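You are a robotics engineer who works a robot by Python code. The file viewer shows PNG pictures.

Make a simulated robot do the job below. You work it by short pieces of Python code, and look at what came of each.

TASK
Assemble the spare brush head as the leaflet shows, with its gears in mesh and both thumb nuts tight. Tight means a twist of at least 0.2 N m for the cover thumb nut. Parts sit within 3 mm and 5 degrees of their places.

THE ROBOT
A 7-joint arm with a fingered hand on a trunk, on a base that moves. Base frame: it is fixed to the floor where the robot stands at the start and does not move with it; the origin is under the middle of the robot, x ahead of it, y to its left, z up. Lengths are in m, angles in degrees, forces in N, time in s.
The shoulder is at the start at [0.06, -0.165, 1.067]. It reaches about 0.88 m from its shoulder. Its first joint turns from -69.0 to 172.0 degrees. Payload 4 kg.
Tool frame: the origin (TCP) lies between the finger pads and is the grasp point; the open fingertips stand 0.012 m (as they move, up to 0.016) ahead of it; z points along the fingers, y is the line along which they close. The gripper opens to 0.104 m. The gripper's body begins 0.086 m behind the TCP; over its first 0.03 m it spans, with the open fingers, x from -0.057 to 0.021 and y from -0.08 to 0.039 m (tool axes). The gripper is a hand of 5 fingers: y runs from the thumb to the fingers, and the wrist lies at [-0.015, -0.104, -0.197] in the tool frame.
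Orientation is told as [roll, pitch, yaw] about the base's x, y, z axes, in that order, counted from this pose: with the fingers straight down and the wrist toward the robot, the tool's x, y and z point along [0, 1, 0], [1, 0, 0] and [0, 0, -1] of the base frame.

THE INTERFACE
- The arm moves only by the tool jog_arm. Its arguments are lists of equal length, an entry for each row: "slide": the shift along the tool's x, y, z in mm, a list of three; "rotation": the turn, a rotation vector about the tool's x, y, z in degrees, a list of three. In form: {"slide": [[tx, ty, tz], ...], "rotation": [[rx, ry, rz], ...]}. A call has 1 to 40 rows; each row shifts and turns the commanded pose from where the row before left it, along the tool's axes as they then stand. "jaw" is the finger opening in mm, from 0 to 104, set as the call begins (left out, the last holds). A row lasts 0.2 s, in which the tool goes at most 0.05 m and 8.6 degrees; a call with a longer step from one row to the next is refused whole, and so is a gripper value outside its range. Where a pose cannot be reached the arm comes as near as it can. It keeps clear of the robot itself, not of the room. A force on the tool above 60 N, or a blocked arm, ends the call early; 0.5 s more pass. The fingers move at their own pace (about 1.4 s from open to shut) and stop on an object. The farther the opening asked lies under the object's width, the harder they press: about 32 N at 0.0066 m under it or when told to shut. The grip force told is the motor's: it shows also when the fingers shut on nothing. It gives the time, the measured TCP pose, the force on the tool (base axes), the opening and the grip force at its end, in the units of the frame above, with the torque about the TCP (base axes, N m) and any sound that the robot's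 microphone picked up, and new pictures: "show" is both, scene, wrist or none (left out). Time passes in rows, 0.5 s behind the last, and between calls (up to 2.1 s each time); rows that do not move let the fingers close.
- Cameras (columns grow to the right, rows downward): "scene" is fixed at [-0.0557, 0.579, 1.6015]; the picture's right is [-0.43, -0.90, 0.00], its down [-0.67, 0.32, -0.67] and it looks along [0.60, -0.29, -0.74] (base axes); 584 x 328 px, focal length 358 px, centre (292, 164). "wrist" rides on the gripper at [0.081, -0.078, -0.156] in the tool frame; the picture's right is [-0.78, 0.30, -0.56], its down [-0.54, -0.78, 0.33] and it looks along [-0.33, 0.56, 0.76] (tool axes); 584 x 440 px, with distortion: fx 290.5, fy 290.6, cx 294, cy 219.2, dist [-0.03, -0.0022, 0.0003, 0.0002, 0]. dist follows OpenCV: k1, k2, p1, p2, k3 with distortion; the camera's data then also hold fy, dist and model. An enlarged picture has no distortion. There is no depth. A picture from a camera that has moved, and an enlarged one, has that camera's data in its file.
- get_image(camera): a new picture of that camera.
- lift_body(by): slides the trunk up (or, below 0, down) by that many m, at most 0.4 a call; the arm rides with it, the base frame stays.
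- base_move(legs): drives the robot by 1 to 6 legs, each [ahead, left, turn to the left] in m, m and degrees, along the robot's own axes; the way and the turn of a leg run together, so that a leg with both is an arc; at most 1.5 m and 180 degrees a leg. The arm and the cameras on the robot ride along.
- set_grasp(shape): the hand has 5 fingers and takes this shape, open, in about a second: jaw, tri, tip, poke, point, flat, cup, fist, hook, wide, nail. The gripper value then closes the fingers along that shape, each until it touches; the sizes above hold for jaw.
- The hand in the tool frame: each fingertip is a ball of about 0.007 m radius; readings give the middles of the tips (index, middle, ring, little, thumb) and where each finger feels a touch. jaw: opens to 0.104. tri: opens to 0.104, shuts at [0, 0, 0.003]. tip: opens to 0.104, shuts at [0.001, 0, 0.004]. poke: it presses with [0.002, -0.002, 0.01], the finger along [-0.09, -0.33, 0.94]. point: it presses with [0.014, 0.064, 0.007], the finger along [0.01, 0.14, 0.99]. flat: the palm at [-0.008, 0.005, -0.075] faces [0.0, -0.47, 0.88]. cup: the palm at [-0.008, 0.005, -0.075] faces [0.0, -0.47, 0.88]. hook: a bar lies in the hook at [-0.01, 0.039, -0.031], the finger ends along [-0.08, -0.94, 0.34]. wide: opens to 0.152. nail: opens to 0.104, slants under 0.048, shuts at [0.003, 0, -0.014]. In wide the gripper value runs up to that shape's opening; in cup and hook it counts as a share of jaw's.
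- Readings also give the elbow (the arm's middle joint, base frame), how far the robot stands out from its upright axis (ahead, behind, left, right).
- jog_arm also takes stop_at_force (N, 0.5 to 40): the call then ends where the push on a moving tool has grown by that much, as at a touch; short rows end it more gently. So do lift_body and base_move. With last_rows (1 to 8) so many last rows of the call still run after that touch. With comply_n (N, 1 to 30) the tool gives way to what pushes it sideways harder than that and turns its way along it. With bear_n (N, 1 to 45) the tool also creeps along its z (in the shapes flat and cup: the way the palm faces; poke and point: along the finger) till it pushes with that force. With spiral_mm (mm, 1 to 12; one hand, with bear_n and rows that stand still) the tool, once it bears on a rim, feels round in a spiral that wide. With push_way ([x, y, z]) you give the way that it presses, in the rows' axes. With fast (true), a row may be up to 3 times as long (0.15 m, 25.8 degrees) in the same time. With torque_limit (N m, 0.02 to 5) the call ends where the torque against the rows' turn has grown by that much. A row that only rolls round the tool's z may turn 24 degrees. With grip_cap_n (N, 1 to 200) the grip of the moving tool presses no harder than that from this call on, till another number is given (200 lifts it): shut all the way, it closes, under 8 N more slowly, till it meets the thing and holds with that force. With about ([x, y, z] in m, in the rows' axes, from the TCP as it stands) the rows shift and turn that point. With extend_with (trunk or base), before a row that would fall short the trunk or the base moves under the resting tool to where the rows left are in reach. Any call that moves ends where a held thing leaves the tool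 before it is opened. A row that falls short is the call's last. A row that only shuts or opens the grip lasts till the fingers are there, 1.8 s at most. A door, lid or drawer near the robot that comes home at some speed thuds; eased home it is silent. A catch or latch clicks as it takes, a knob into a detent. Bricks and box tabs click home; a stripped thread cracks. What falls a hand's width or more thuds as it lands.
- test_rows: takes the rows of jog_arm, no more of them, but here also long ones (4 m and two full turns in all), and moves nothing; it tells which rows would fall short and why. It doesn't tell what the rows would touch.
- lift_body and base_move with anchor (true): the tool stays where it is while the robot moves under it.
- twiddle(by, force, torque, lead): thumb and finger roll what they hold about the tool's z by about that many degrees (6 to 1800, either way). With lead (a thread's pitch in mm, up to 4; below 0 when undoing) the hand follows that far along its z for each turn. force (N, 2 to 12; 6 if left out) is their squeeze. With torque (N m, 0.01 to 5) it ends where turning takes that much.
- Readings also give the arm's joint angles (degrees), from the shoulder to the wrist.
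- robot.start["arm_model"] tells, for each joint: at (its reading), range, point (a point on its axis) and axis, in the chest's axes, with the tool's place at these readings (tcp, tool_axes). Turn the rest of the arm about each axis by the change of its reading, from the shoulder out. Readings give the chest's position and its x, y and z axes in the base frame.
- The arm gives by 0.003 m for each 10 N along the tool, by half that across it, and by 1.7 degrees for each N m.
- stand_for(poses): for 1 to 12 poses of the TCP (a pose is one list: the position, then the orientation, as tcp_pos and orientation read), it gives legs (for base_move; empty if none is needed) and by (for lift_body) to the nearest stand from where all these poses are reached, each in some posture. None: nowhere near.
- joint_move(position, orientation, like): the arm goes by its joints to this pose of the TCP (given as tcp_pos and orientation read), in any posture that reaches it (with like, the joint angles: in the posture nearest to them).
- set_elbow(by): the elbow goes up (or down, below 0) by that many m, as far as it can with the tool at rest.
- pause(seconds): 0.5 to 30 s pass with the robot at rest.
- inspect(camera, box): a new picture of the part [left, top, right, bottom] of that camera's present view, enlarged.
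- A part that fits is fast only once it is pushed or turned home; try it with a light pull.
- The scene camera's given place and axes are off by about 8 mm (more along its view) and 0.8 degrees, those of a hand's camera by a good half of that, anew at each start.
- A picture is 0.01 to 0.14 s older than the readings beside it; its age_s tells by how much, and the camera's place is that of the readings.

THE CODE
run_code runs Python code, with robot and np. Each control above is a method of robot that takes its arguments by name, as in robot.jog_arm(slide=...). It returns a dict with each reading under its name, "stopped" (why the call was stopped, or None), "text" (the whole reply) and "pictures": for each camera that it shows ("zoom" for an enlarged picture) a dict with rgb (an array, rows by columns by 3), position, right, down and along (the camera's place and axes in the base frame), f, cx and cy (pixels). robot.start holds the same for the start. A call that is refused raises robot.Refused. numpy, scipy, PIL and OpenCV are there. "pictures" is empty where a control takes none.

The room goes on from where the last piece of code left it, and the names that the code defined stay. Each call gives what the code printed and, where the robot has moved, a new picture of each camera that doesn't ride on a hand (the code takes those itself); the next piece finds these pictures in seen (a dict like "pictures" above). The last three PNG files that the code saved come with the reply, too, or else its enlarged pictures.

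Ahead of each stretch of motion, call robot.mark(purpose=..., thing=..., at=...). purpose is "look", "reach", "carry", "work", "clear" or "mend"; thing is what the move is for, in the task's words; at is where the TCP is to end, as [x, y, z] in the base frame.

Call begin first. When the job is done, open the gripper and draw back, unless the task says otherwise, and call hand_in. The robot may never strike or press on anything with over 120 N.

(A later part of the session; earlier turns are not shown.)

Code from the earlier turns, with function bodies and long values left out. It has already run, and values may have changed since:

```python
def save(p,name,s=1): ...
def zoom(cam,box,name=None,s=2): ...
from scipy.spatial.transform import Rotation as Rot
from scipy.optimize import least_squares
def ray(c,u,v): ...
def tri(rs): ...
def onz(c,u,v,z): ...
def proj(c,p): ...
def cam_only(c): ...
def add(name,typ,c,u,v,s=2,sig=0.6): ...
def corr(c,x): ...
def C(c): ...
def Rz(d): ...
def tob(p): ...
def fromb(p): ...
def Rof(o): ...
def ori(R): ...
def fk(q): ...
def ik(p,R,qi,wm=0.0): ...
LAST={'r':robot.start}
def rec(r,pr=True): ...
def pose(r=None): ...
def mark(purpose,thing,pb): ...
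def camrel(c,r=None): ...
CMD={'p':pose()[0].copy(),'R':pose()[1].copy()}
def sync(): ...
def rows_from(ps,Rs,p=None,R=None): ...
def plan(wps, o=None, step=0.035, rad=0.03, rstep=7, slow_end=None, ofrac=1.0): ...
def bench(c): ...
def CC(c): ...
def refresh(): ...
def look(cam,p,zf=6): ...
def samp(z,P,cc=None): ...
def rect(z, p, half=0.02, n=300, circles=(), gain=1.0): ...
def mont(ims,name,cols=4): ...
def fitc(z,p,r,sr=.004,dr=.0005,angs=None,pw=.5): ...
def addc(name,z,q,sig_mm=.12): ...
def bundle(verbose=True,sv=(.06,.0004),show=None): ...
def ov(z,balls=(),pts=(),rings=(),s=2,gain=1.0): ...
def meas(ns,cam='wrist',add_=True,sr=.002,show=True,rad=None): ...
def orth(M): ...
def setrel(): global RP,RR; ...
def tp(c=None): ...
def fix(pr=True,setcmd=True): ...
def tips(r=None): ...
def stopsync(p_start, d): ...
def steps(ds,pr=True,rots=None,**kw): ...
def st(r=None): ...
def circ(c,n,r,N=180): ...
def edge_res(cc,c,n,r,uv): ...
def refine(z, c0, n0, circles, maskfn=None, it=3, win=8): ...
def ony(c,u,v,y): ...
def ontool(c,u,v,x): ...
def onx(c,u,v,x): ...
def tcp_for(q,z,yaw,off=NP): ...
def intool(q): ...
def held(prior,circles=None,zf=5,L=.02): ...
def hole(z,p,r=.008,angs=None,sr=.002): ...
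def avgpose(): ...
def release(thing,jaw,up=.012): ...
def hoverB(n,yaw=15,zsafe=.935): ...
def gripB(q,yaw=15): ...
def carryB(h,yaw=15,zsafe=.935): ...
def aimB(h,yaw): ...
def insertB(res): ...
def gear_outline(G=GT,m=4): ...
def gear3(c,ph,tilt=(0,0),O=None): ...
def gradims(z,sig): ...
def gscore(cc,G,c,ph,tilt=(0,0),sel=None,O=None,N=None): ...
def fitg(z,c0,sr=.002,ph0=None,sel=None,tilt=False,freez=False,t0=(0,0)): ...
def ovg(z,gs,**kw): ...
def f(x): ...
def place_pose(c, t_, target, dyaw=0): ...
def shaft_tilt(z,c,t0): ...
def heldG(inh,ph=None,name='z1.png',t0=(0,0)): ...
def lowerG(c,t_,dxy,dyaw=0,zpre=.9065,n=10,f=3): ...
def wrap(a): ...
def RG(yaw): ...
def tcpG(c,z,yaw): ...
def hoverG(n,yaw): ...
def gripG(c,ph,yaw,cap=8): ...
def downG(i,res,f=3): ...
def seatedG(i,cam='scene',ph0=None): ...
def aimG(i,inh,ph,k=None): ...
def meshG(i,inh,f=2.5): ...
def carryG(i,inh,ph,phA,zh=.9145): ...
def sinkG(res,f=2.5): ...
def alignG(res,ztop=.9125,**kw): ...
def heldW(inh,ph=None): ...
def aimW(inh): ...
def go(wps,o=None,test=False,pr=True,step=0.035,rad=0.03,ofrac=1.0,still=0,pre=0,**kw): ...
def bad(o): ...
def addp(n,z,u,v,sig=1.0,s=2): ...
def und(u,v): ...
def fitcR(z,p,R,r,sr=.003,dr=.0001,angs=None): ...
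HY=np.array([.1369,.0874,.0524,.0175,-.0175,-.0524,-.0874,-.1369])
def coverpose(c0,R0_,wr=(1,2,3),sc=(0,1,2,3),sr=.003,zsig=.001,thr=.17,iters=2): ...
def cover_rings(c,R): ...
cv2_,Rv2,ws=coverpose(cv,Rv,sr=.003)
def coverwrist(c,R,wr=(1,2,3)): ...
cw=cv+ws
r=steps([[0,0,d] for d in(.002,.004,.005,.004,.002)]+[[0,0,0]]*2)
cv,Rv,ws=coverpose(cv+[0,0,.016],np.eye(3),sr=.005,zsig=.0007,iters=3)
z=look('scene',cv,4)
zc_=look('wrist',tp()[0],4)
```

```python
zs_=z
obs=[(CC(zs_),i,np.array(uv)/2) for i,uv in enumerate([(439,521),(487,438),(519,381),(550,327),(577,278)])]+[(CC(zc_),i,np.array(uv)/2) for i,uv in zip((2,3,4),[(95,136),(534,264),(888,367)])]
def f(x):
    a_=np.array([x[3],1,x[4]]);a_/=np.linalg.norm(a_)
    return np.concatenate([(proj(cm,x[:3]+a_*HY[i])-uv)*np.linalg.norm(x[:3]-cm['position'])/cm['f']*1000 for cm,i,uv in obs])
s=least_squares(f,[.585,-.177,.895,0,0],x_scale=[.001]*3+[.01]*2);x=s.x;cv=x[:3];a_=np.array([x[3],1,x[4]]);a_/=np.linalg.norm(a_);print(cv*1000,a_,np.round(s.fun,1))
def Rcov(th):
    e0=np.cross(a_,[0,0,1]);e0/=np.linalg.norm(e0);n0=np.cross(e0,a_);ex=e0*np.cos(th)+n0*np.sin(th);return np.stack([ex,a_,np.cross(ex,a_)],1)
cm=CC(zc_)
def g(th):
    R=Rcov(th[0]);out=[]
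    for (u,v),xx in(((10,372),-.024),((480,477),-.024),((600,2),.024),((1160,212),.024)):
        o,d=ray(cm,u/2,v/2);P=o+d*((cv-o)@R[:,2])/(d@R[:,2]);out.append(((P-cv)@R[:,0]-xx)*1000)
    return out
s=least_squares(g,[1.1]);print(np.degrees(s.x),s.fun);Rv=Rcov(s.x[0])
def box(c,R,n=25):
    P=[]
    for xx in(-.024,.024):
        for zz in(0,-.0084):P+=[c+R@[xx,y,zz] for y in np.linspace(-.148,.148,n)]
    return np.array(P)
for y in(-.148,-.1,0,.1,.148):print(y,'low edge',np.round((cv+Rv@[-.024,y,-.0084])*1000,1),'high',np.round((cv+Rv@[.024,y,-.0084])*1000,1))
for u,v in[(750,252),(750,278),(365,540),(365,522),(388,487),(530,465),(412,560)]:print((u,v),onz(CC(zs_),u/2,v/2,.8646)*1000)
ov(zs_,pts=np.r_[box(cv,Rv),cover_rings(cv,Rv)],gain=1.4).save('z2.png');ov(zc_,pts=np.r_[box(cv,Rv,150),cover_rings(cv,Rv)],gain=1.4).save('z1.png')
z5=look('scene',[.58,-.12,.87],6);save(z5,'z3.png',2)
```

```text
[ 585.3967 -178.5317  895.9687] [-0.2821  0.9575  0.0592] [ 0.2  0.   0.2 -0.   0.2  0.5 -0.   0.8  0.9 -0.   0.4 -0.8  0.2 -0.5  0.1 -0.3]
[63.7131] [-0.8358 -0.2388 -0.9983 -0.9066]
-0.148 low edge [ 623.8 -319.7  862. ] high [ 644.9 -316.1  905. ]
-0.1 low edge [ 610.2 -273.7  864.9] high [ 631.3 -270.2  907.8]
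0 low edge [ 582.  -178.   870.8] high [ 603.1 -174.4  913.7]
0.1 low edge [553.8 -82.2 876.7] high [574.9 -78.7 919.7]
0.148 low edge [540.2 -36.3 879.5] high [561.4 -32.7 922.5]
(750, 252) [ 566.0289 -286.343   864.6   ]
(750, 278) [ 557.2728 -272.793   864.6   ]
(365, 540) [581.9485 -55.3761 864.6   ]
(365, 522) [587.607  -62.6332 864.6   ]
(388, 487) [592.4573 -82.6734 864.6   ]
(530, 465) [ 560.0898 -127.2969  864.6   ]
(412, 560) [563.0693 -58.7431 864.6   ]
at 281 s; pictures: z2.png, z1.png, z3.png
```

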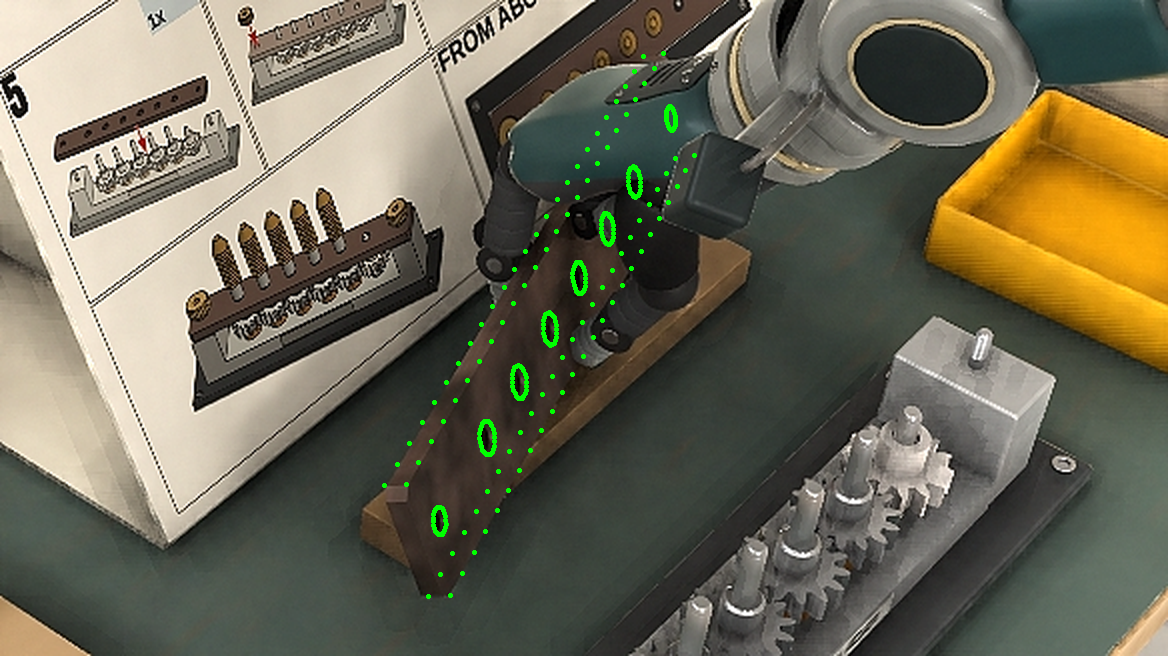

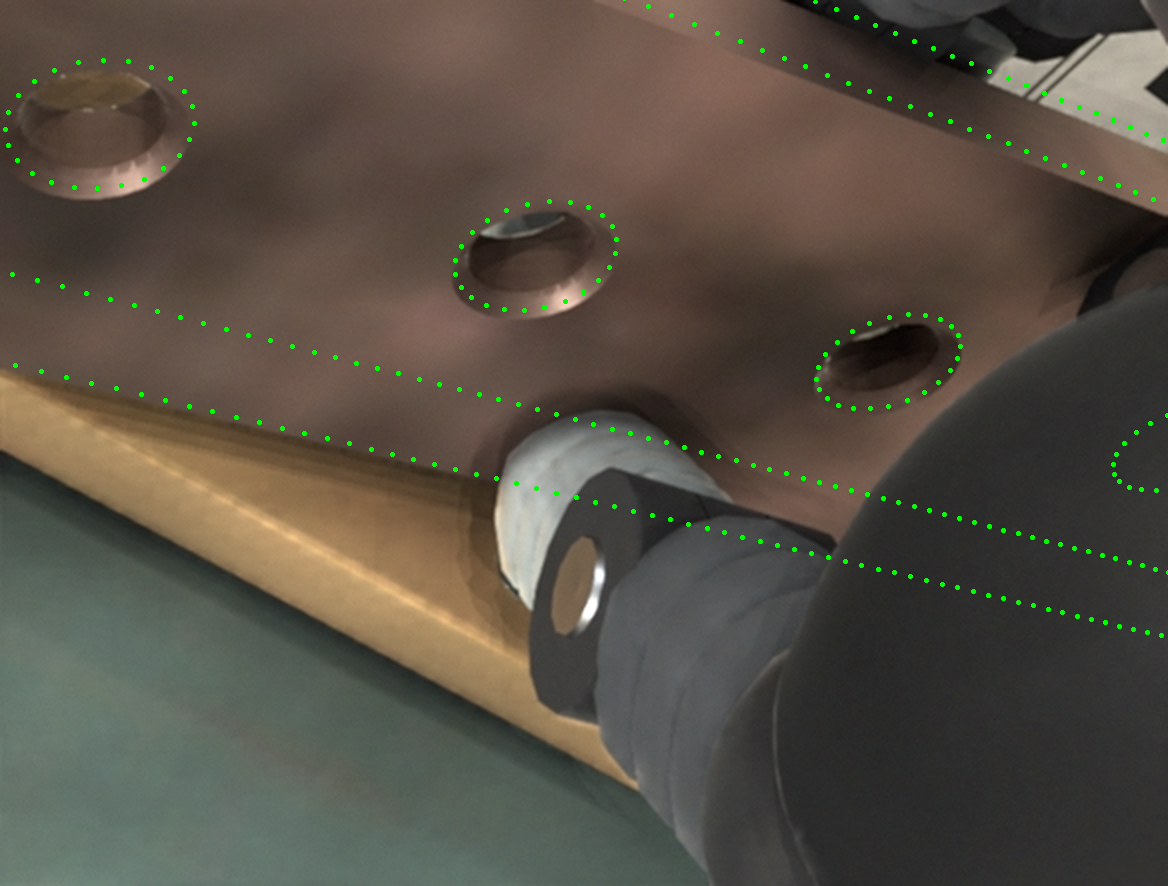

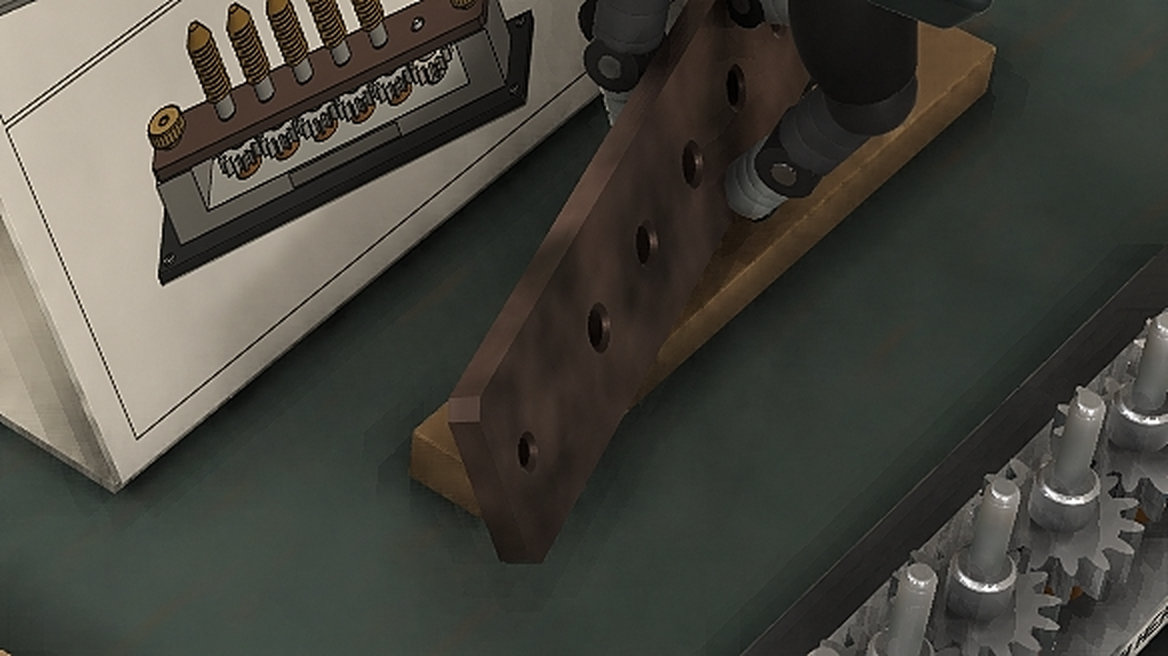

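```python
mark('mend','cover',[.563,-.177,.878])
Pt,Rt=tp();CMD['p'],CMD['R']=Pt.copy(),Rt.copy()
LE=cv+Rv@[-.024,0,-.0084]
rv=np.cross(a_,[0,1,0]);rv=rv/np.linalg.norm(rv)*np.arccos(a_[1])
goal=np.array([.568,-.1775,.8725]);ps=[];Rs=[]
for u,lift in((0,.004),(.12,.007),(.35,.007),(.62,.006),(.85,.004),(.97,.002),(1,0)):
    Q=Rot.from_rotvec(rv*u).as_matrix();ps.append(LE+(goal-LE)*u+[0,0,lift]+Q@(Pt-LE));Rs.append(Q@Rt)
sl,ro=rows_from(ps,Rs);sl+=[[0,0,0]]*2;ro+=[[0,0,0]]*2
r=rec(robot.jog_arm(slide=sl,rotation=ro));CMD['p'],CMD['R']=ps[-1],Rs[-1];fix(setcmd=False);print(r['fingertips'])
P2,R2=tp();cvp=P2+R2@Rt.T@(cv-Pt);Rvp=R2@Rt.T@Rv
zs_=look('scene',cvp,4);ov(zs_,pts=np.r_[box(cvp,Rvp),cover_rings(cvp,Rvp)],gain=1.4).save('z2.png')
zc_=look('wrist',P2,3);ov(zc_,pts=np.r_[box(cvp,Rvp,100),cover_rings(cvp,Rvp)],gain=1.4).save('z1.png')
```

```text
t282.8 p [ 563.9 -176.3  887.5] o [ -3.6  -0.3 -16. ] F [-0.2 -0.1 -8.4] T [-0.02  0.1  -0.03] w 0.0139 ff 32.1 stop:  {'mean force': [0.15, -0.17, -8.38], 'touch': [[0.005, 0.0052, -0.0007], [-0.012, 0.0097, 0.0011], [-0.027, 0.0232, -0.0326], None, [-0.0017, -0.0023, 0.0005]]}
true [ 562.98 -175.79  885.4 ] [ -3.48  -0.36 -16.05] -cmd [-0.17 -0.19  1.8 ]
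[[0.0065, 0.01, 0.0021], [-0.0114, 0.0139, 0.0024], [-0.0251, -0.0045, -0.0657], [-0.0371, -0.0059, -0.0697], [-0.0029, -0.0058, -0.0017]]
at 283 s; pictures: scene, z2.png, z1.png
```

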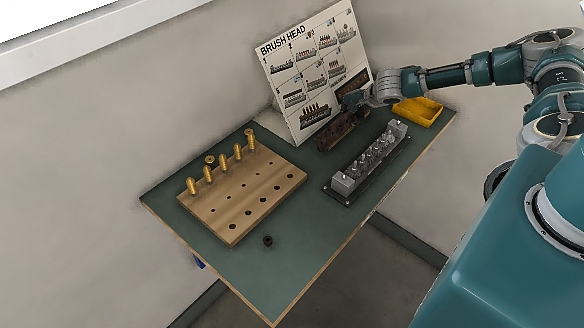

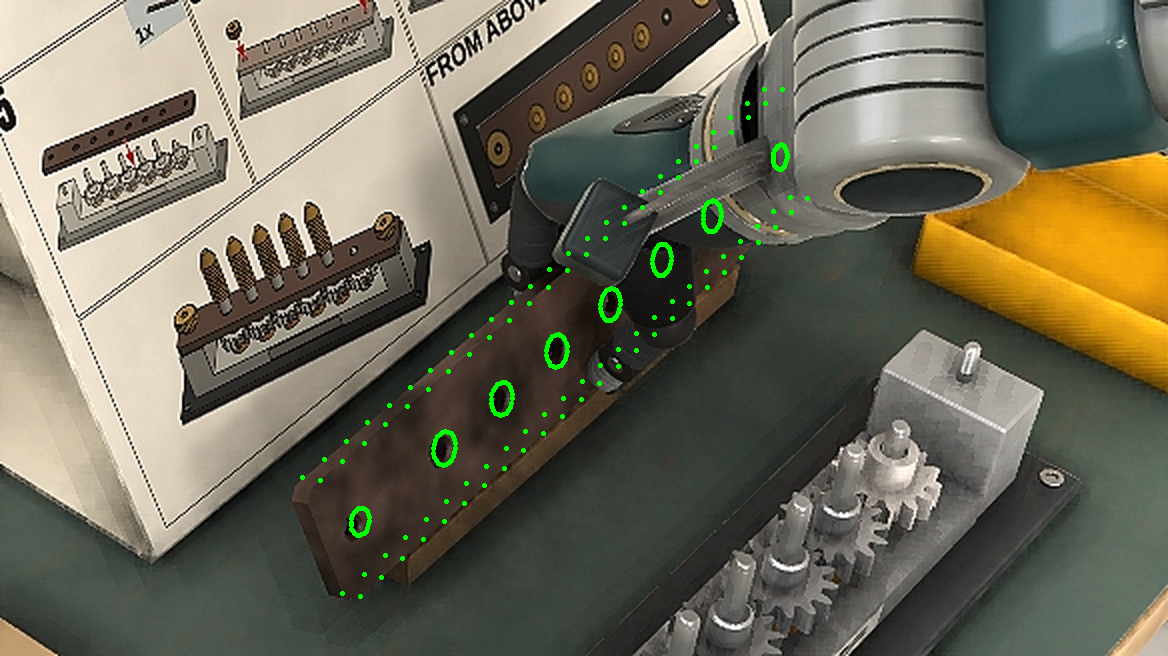

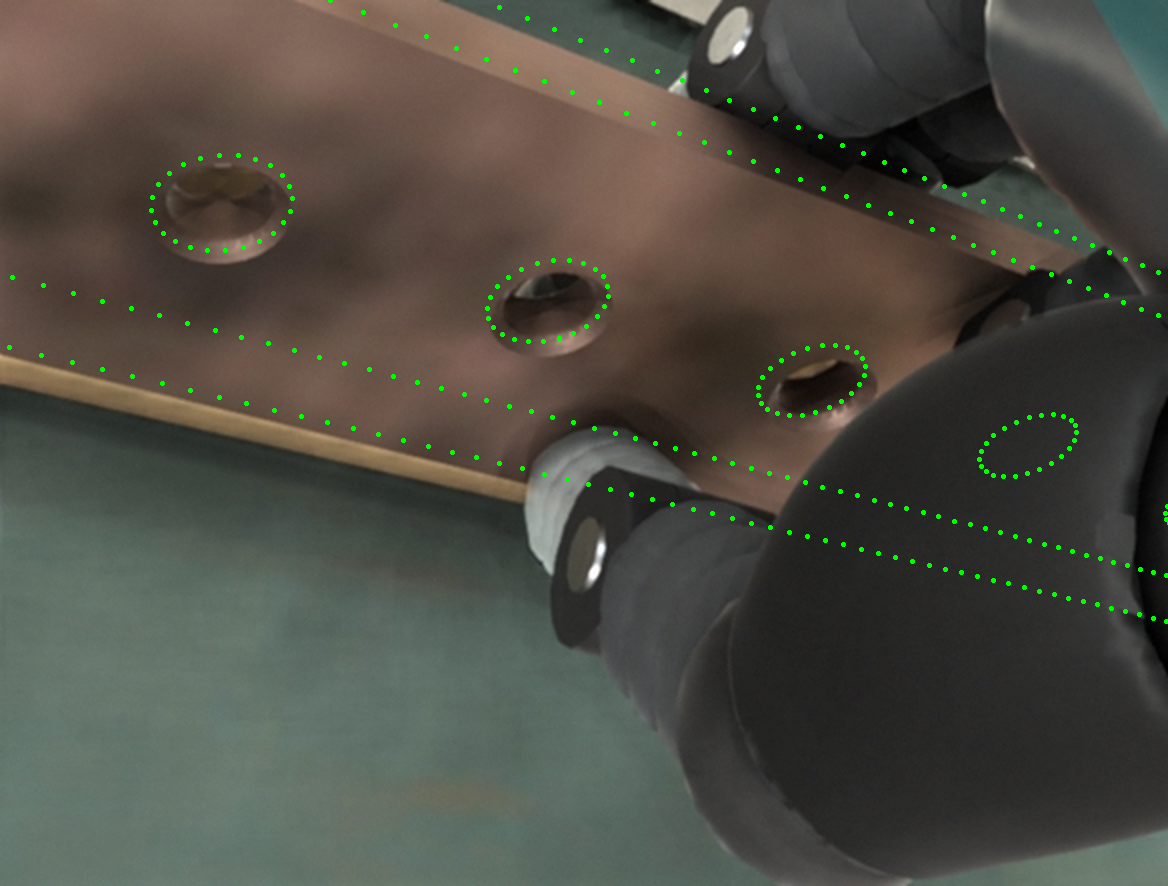

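```python
CMD['p'],CMD['R']=avgpose()
r=steps([[0,0,-.003],[0,0,-.002]]+[[0,0,-.001]]*10,stop_at_force=7)
CMD['R']=avgpose()[1]
go([CMD['p']+[.007,0,.0003]],[-1.5,0,-8],jaw=28,still=1);fix(setcmd=False);print(LAST['r']['fingertips'])
zs_=look('scene',[.578,-.16,.88],4);ov(zs_,gain=1.4).save('z2.png')
zc_=look('wrist',tp()[0],3);ov(zc_,gain=1.4).save('z1.png')
```

```text
t285.7 p [ 562.7 -173.6  875.9] o [ -3.4  -0.3 -16. ] F [-0.4 -0.5 -7.2] T [0.05 0.04 0.01] w 0.0139 ff 31.9 stop: stopped in row 12: the force on the tool changed by as much as was asked; the commanded po {'touch': [[0.0059, 0.006, 0.0017], [-0.0098, 0.01, 0.0014], [-0.0278, 0.0235, -0.0327], None, [-0.0017, -0.002, 0.0003]]}
t286.7 p [ 573.3 -175.5  877.4] o [-1.5  0.  -8.3] F [ 1.1 -0.4 -0.9] T [-0.04  0.08  0.  ] w 0.0291 ff 0.0 stop:  {'touch': [[0.0078, 0.0282, -0.0246], None, None, None, None]}
true [ 572.42 -175.06  876.43] [-1.59 -0.   -8.33] -cmd [ 2.01  0.98 -0.43]
[[0.0067, 0.021, 0.0033], [-0.0083, 0.0195, 0.0032], [-0.0247, -0.0069, -0.0634], [-0.0372, -0.0072, -0.0692], [-0.0007, -0.0173, 0.0011]]
at 287 s; pictures: scene, z2.png, z1.png
```

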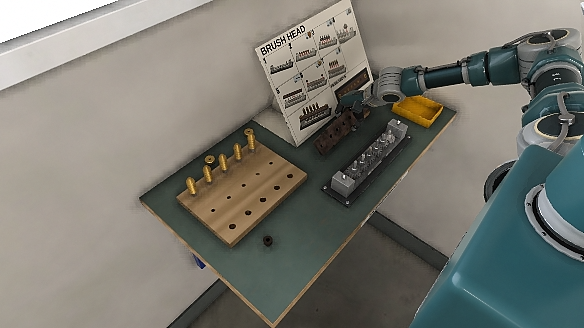

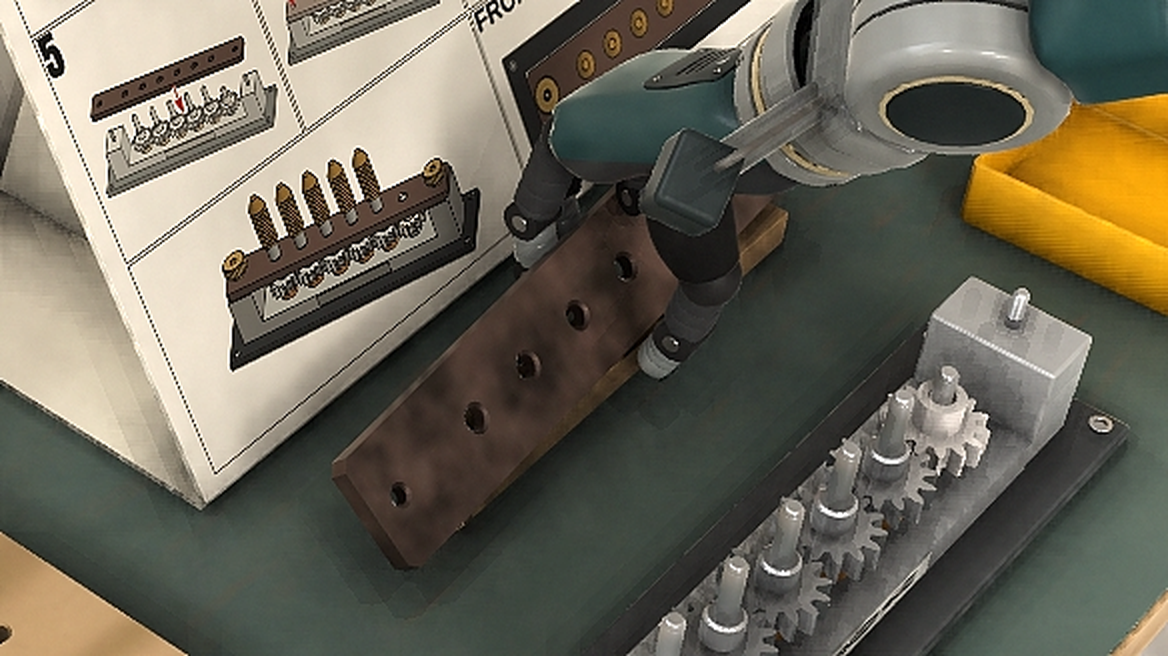

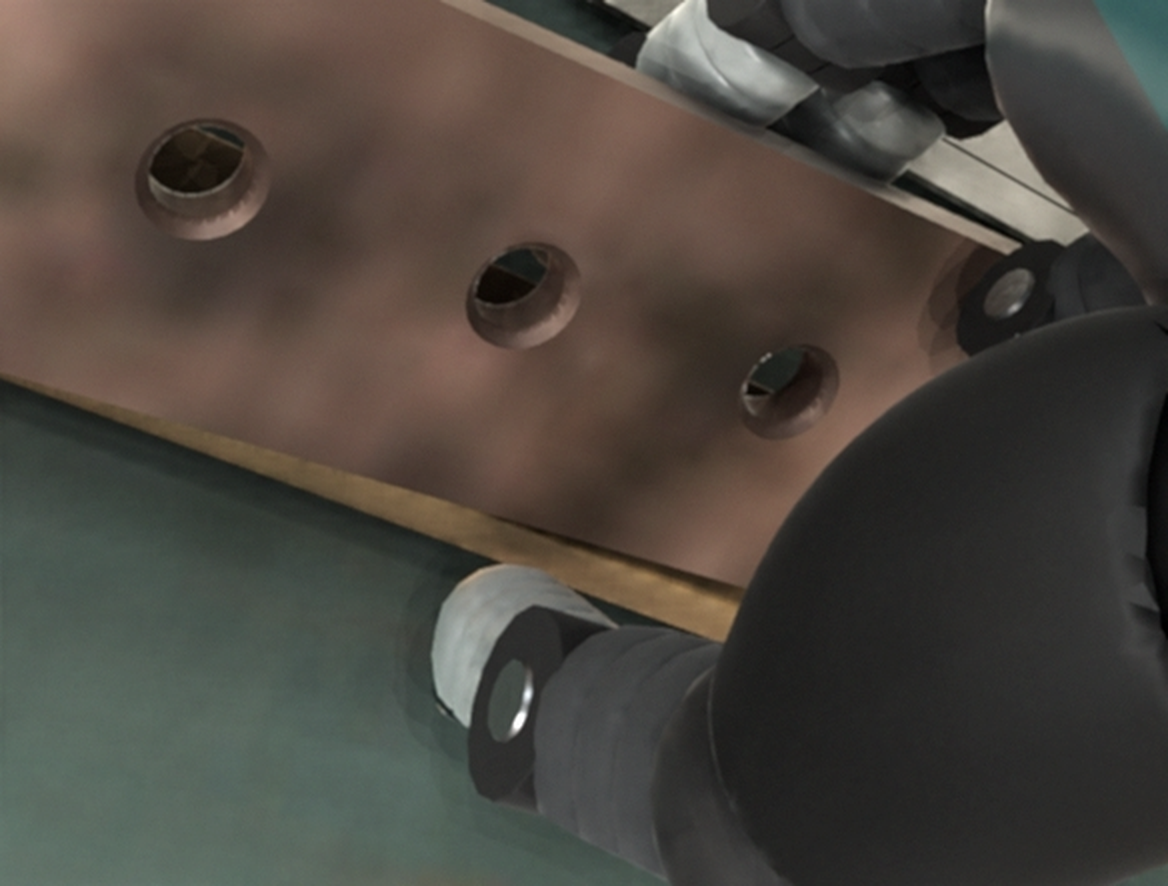

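```python
def cover_manual(zs_,sp,zc_,wp,edges,x0=(.585,-.177,.885)):
    obs=[(CC(zs_),i,np.array(uv)/2) for i,uv in sp.items()]+[(CC(zc_),i,np.array(uv)/2) for i,uv in wp.items()];cm=CC(zc_)
    def un(x):return x[:3],Rot.from_euler('ZXY',[x[3],x[4],-x[5]]).as_matrix()
    def f(x):
        c,R=un(x);e=[(proj(cm_,c+R[:,1]*HY[i])-uv)*np.linalg.norm(c-cm_['position'])/cm_['f']*1000 for cm_,i,uv in obs]
        for (u,v),xx in edges:
            o,d=ray(cm,u/2,v/2);P=o+d*((c-o)@R[:,2])/(d@R[:,2]);e.append([((P-c)@R[:,0]-xx)*1000])
        return np.concatenate(e)
    s=least_squares(f,list(x0)+[0,0,.8],x_scale=[.001]*3+[.01]*3);c,R=un(s.x);print(c*1000,'yaw,roll,tilt',np.degrees(s.x[3:]),np.round(s.fun,1))
    for y in(-.1,0,.1):print(y,'low edge',np.round((c+R@[-.024,y,-.0084])*1000,1),'high',np.round((c+R@[.024,y,-.0084])*1000,1))
    return c,R
cv,Rv=cover_manual(zs_,dict(enumerate([(400,494),(476,417),(528,365),(578,315),(626,268)])),zc_,{2:(203,179),3:(524,294),4:(788,391)},[((100,402),-.024),((700,576),-.024),((445,2),.024),((1000,252),.024)])
for u,v in[(995,47),(412,432),(945,25)]:print((u,v),onz(CC(z5),u/2,v/2,.8646)*1000)
```

```text
[ 581.6873 -176.1317  885.7214] yaw,roll,tilt [ 3.8905  0.2153 41.7834] [ 0.1 -0.   0.2  0.2  0.2  0.2  0.1  0.3  0.2 -0.3  0.2 -0.3 -0.2 -0.1 -0.2  0.  -0.2  0.1 -0.3 -0.1]
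-0.1 low edge [ 576.2 -276.7  863.1] high [ 611.9 -274.3  895.1]
0 low edge [ 569.4 -176.9  863.5] high [ 605.1 -174.6  895.4]
0.1 low edge [562.6 -77.1 863.8] high [598.3 -74.8 895.8]
(995, 47) [ 565.7058 -286.5333  864.6   ]
(412, 432) [592.5656 -67.2154 864.6   ]
(945, 25) [ 580.7743 -285.2436  864.6   ]
at 287 s; pictures: none, as the robot has not moved
```

```python
CMD['p'],CMD['R']=avgpose()
go([[.581,-.176,.8765]],[0,0,0],jaw=56,still=1);fix(setcmd=False);print(LAST['r']['fingertips'])
zs_=look('scene',[.578,-.16,.88],4);ov(zs_,gain=1.4).save('z2.png')
zc_=look('wrist',tp()[0]+[0,.02,0],2.5);ov(zc_,gain=1.4).save('z1.png')
```

```text
t288.0 p [ 579.  -177.2  876. ] o [-0.2 -0.2  0.2] F [ 0.1 -0.6 -0.6] T [ 0.01 -0.   -0.03] w 0.0573 ff 0.1 stop:  {}
true [ 580.15 -176.76  876.67] [-0.1  -0.21  0.04] -cmd [-0.85 -0.76  0.17]
[[0.0089, 0.0348, 0.0045], [-0.0091, 0.0358, 0.0039], [-0.0249, -0.0065, -0.0551], [-0.036, -0.01, -0.0606], [-0.0007, -0.0361, 0.0027]]
at 288 s; pictures: scene, z2.png, z1.png
```

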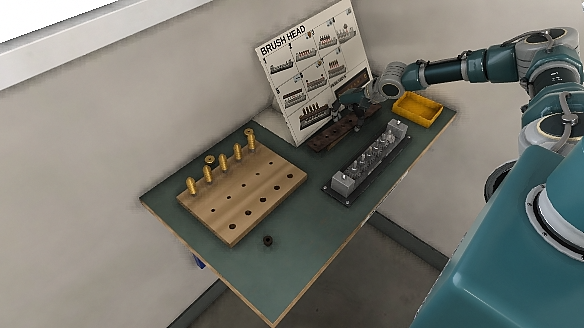

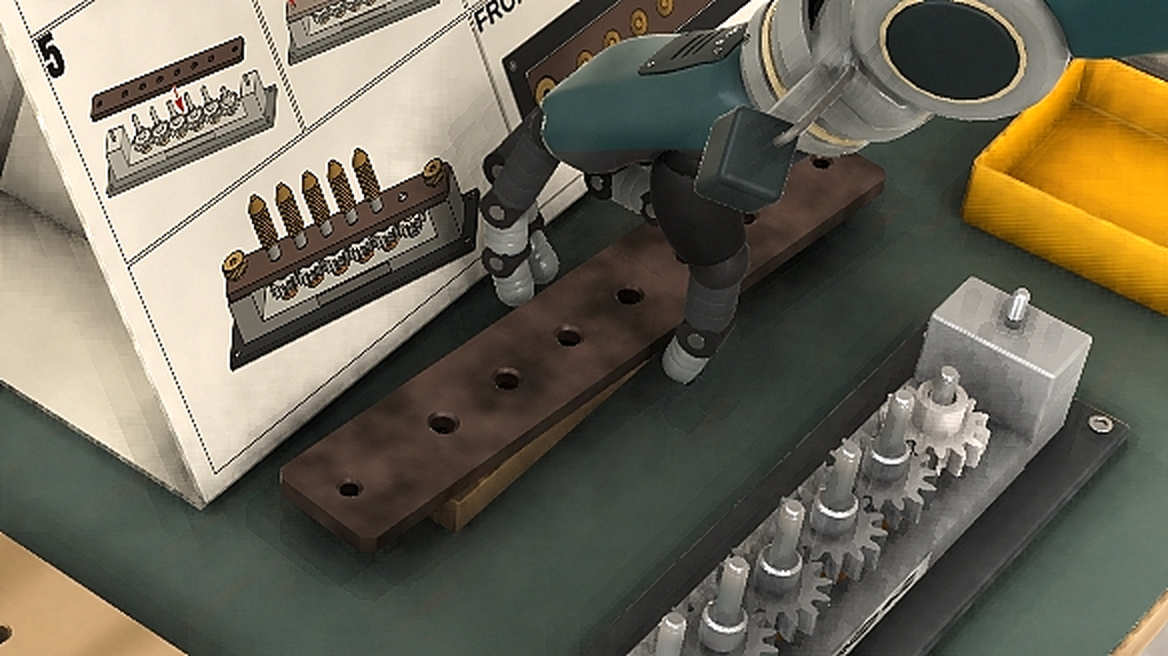

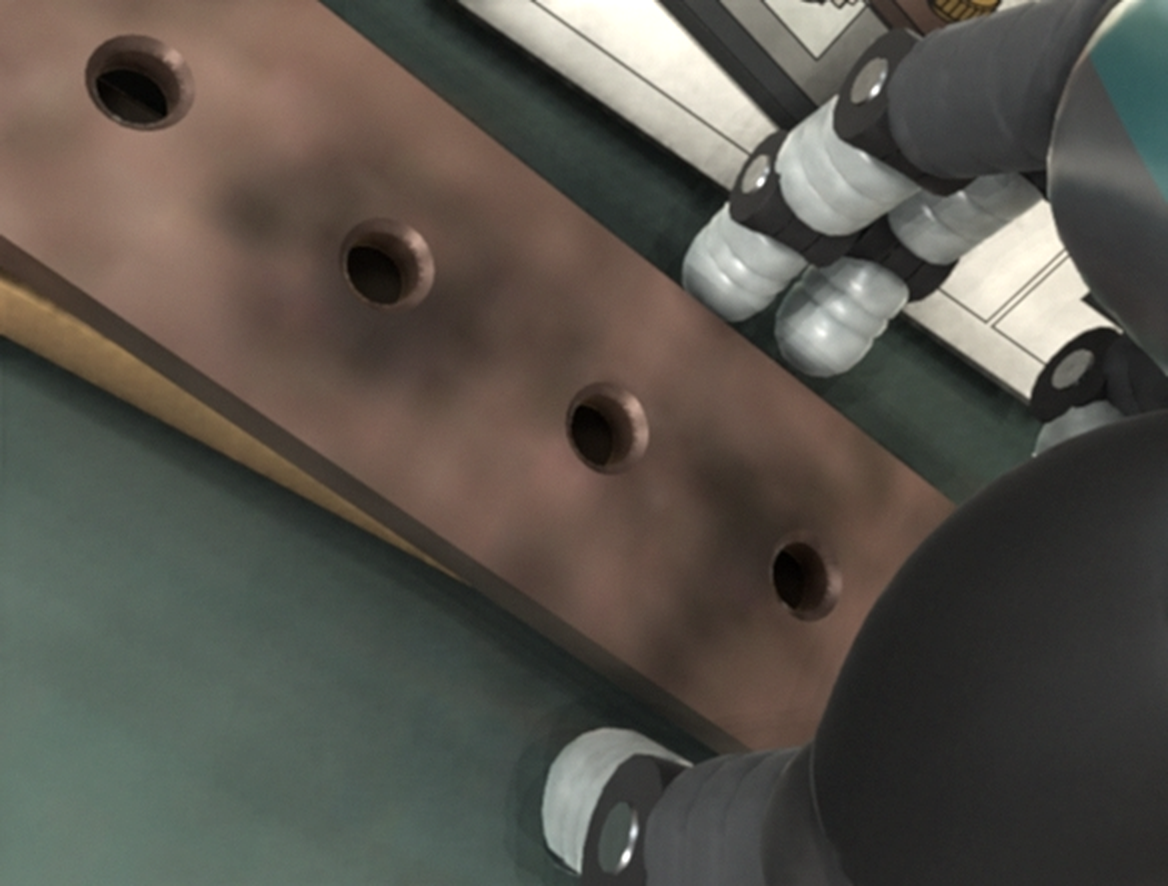

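```python
import inspect as _i
fix(setcmd=False);st()
c0=np.array([.585,-.177,.873])
cC,RC,ws=coverpose(c0,Rz(-7),sr=.005,zsig=.0002,iters=3)
zs_=look('scene',cC,3);zc_=look('wrist',cC,1.2)
P=np.r_[cover_rings(cC,RC),box(cC,RC)]
ov(zs_,pts=P).save('a.png');ov(zc_,pts=P).save('b.png')
```

```text
true [ 580.15 -176.76  876.67] [-0.1  -0.21  0.04] -cmd [-0.85 -0.76  0.17]
t288.0 p [ 579.  -177.2  876. ] o [-0.2 -0.2  0.2] F [ 0.1 -0.6 -0.6] T [ 0.01 -0.   -0.03] w 0.0573 ff 0.1 stop:  {}
cover [ 582.03 -177.43  872.92] left end up by deg -0.01 yaw -5.67 wshift [ 1.11 -0.53 -0.3 ] [(1, 'w', np.float64(0.35)), (2, 'w', np.float64(0.25)), (3, 'w', np.float64(0.29)), (0, 's', np.float64(0.28)), (1, 's', np.float64(0.3)), (2, 's', np.float64(0.21)), (3, 's', np.float64(0.26))] [-0.7 -0.1  0.  -0.   0.5  0.1 -0.3  0.2  0.  -0.1  0.3 -0.7 -0.   0.1  1.6 -0.8 -0.4 -0.4]
at 288 s; pictures: a.png, b.png
```

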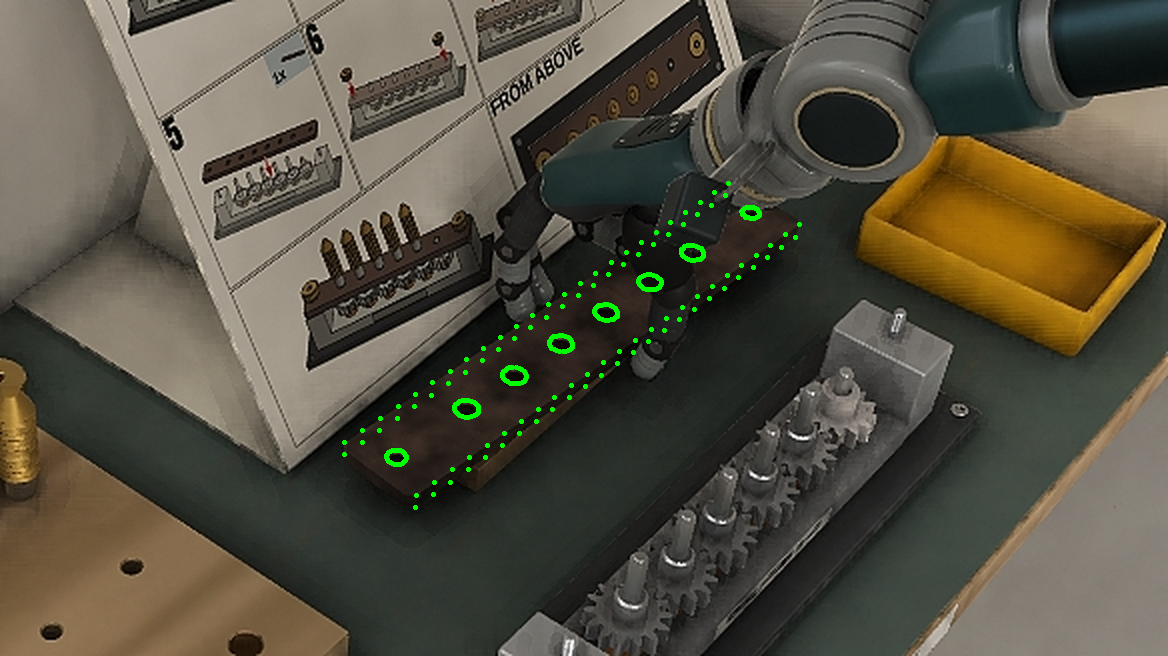

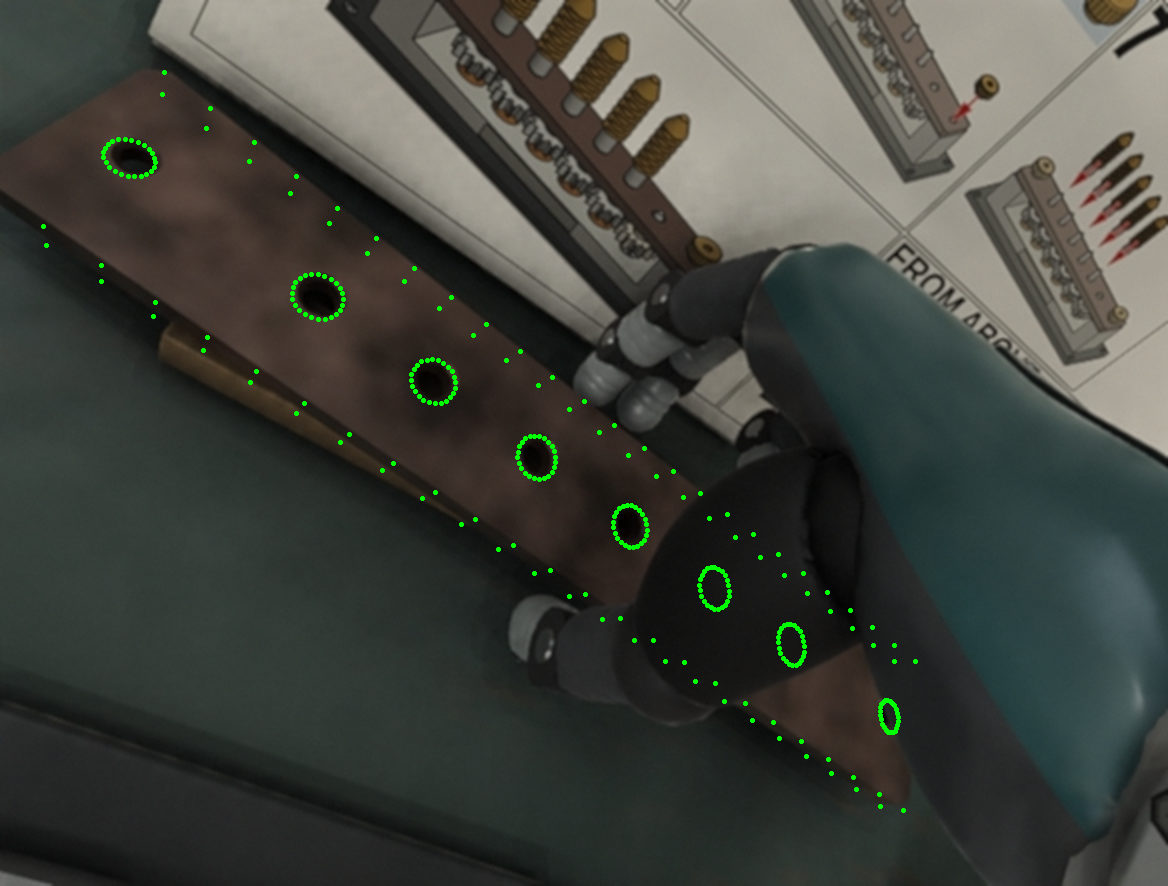

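```python
print(LAST['r']['fingertips'])
for t in tips():print(np.round(t*1000,1), np.round(RC.T@(t-cC-ws)*1000,1))
# edge profiles in the cover's frame (wrist camera)
def prof(z,c,R,ys,zz=0):
    xs=np.arange(-.032,.032,.0002)
    P=np.array([[c+R@[x,y,zz] for x in xs] for y in ys])
    I=samp(z,P).mean(0);return xs,I
import matplotlib
```

```text
[[0.0089, 0.0348, 0.0045], [-0.0091, 0.0358, 0.0039], [-0.0249, -0.0065, -0.0551], [-0.036, -0.01, -0.0606], [-0.0007, -0.0361, 0.0027]]
[ 615.  -167.8  872.3] [30.7 13.2 -0.3]
[ 616.  -185.8  872.9] [33.4 -4.6  0.3]
[ 573.5 -201.6  931.8] [ -7.3 -24.5  59.2]
[ 569.9 -212.7  937.3] [ -9.7 -35.8  64.7]
[ 544.1 -177.5  873.8] [-38.9  -3.4   1.2]
Traceback (most recent call last):
  File "code90", line 8, in <module>
    import matplotlib
ModuleNotFoundError: No module named 'matplotlib'
at 288 s; pictures: none, as the robot has not moved
```

```python
zc2=look('wrist',cC+RC@[0,.05,0],3)
for ys in ([.04,.042,.044,.046,.034,.036],[.066,.068,.07,.072],):
    xs,I=prof(zc2,cC+ws,RC,ys)
    L=I.sum(1);rg=I[:,0]-I[:,1]
    print([(round(x*1000,1),int(l),int(r_)) for x,l,r_ in zip(xs[::3],L[::3],rg[::3]) if abs(x)>.019])
ov(zc2).save('a.png')
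```

```text
[(np.float64(-32.0), 117, -4), (np.float64(-31.4), 104, -4), (np.float64(-30.8), 91, -4), (np.float64(-30.2), 84, -3), (np.float64(-29.6), 77, -3), (np.float64(-29.0), 78, 0), (np.float64(-28.4), 113, 5), (np.float64(-27.8), 148, 10), (np.float64(-27.2), 167, 11), (np.float64(-26.6), 118, 7), (np.float64(-26.0), 111, 4), (np.float64(-25.4), 109, 4), (np.float64(-24.8), 107, 3), (np.float64(-24.2), 108, 5), (np.float64(-23.6), 176, 12), (np.float64(-23.0), 178, 13), (np.float64(-22.4), 181, 14), (np.float64(-21.8), 183, 15), (np.float64(-21.2), 185, 15), (np.float64(-20.6), 188, 15), (np.float64(-20.0), 191, 15), (np.float64(-19.4), 193, 16), (np.float64(19.6), 179, 15), (np.float64(20.2), 180, 15), (np.float64(20.8), 181, 15), (np.float64(21.4), 179, 15), (np.float64(22.0), 179, 15), (np.float64(22.6), 177, 15), (np.float64(23.2), 178, 14), (np.float64(23.8), 150, 8), (np.float64(24.4), 91, -1), (np.float64(25.0), 97, -4), (np.float64(25.6), 99, -4), (np.float64(26.2), 99, -4), (np.float64(26.8), 100, -4), (np.float64(27.4), 106, -4), (np.float64(28.0), 110, -5), (np.float64(28.6), 113, -5), (np.float64(29.2), 118, -5), (np.float64(29.8), 119, -6), (np.float64(30.4), 118, -5), (np.float64(31.0), 115, -5), (np.float64(31.6), 115, -5)]
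[(np.float64(-32.0), 71, -2), (np.float64(-31.4), 92, 2), (np.float64(-30.8), 144, 9), (np.float64(-30.2), 167, 11), (np.float64(-29.6), 176, 12), (np.float64(-29.0), 183, 14), (np.float64(-28.4), 194, 15), (np.float64(-27.8), 198, 16), (np.float64(-27.2), 206, 16), (np.float64(-26.6), 131, 9), (np.float64(-26.0), 111, 4), (np.float64(-25.4), 111, 4), (np.float64(-24.8), 107, 4), (np.float64(-24.2), 106, 6), (np.float64(-23.6), 203, 16), (np.float64(-23.0), 207, 17), (np.float64(-22.4), 207, 16), (np.float64(-21.8), 211, 17), (np.float64(-21.2), 214, 17), (np.float64(-20.6), 216, 17), (np.float64(-20.0), 218, 17), (np.float64(-19.4), 222, 18), (np.float64(19.6), 214, 19), (np.float64(20.2), 216, 20), (np.float64(20.8), 218, 20), (np.float64(21.4), 218, 20), (np.float64(22.0), 218, 20), (np.float64(22.6), 218, 20), (np.float64(23.2), 217, 20), (np.float64(23.8), 202, 14), (np.float64(24.4), 108, 0), (np.float64(25.0), 115, -4), (np.float64(25.6), 114, -5), (np.float64(26.2), 112, -5), (np.float64(26.8), 111, -5), (np.float64(27.4), 115, -5), (np.float64(28.0), 121, -5), (np.float64(28.6), 122, -6), (np.float64(29.2), 127, -6), (np.float64(29.8), 126, -6), (np.float64(30.4), 123, -6), (np.float64(31.0), 124, -6), (np.float64(31.6), 121, -6)]
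at 288 s; pictures: a.png
```

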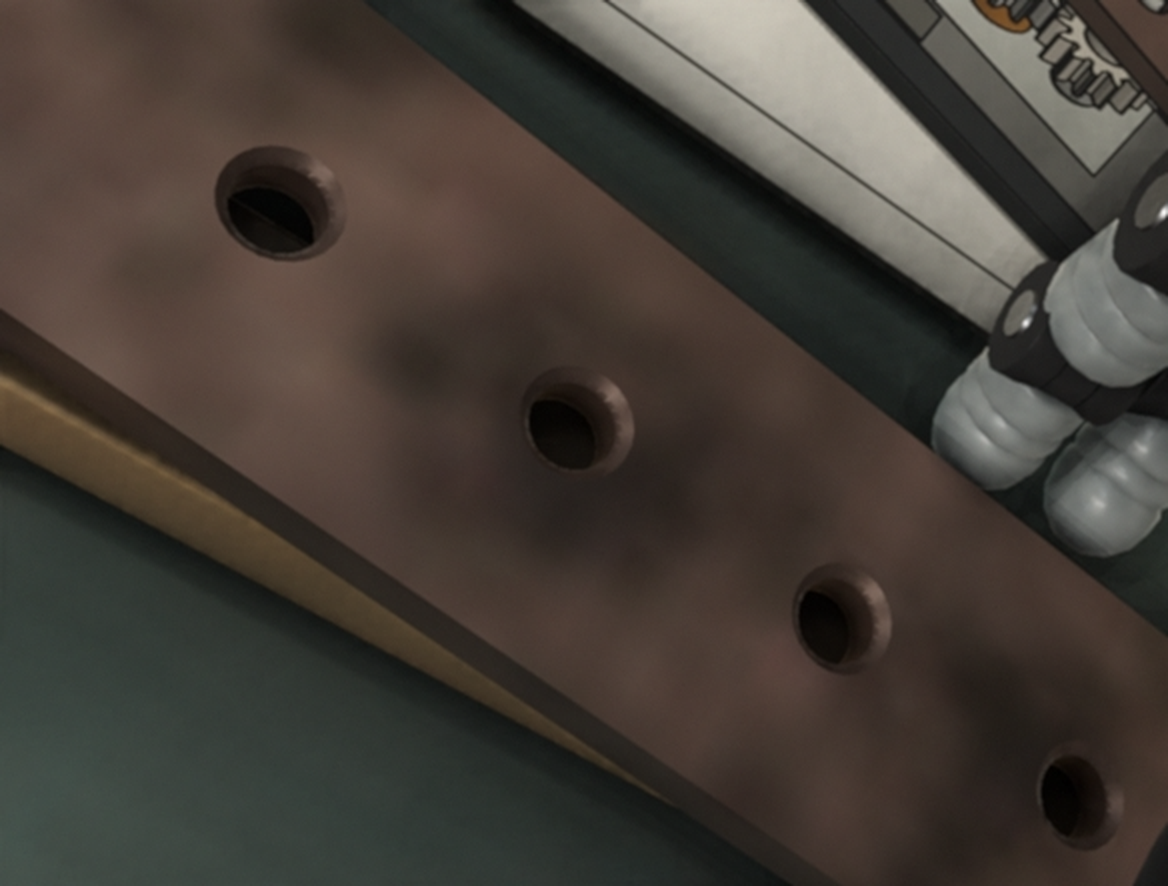

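```python
CMD['p'],CMD['R']=avgpose()
cG=cC+ws*.5
tgt=np.array([cG[0],cG[1]+.0005,.8712])
mark('mend','cover',tgt)
print(CMD['p'],tgt)
mid=CMD['p']+(tgt-CMD['p'])*np.array([.9,.9,.4])
r=go([mid,tgt],o=[0,0,-5.7],step=.004,rad=.002,stop_at_force=4)
fix(setcmd=False)
c2,R2,ws2=coverpose(cC,RC,sr=.002,zsig=.0002,iters=2)
for t in tips():print(np.round(t*1000,1), np.round(R2.T@(t-c2-ws2)*1000,1))
```

```text
[ 0.5796 -0.177   0.8763] [ 0.5826 -0.1772  0.8712]
t289.2 p [ 582.4 -176.4  870.8] o [ 0.2  0.  -5.8] F [-0.8  0.6  0.3] T [ 0.01  0.01 -0.03] w 0.0575 ff 0.1 stop:  {}
true [ 582.   -175.57  872.31] [ 0.12 -0.04 -5.88] -cmd [-0.58  1.63  1.11]
cover [ 582.06 -177.49  872.9 ] left end up by deg -0.03 yaw -5.65 wshift [ 0.38 -0.28  2.29] [(1, 'w', np.float64(0.36)), (2, 'w', np.float64(0.26)), (3, 'w', np.float64(0.22)), (0, 's', np.float64(0.31)), (1, 's', np.float64(0.31)), (2, 's', np.float64(0.24)), (3, 's', np.float64(0.24))] [-0.3 -0.1  1.   0.4 -0.4 -0.2 -0.1  0.4 -0.1 -0.5  0.3 -0.3 -0.   0.1  0.5 -0.4  3.3 -0.1]
[ 617.5 -170.3  867.9] [34.2 10.9 -7.3]
[ 615.8 -187.3  868.1] [34.1 -6.2 -7.1]
[ 572.9 -199.8  927.4] [ -7.3 -22.9  52.1]
[ 568.3 -210.5  932.8] [-10.8 -34.   57.6]
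[ 546.  -172.6  869.6] [-36.8   1.6  -5.6]
at 289 s; pictures: scene, 682_zoom.png, 683_zoom.png, 684_zoom.png
```

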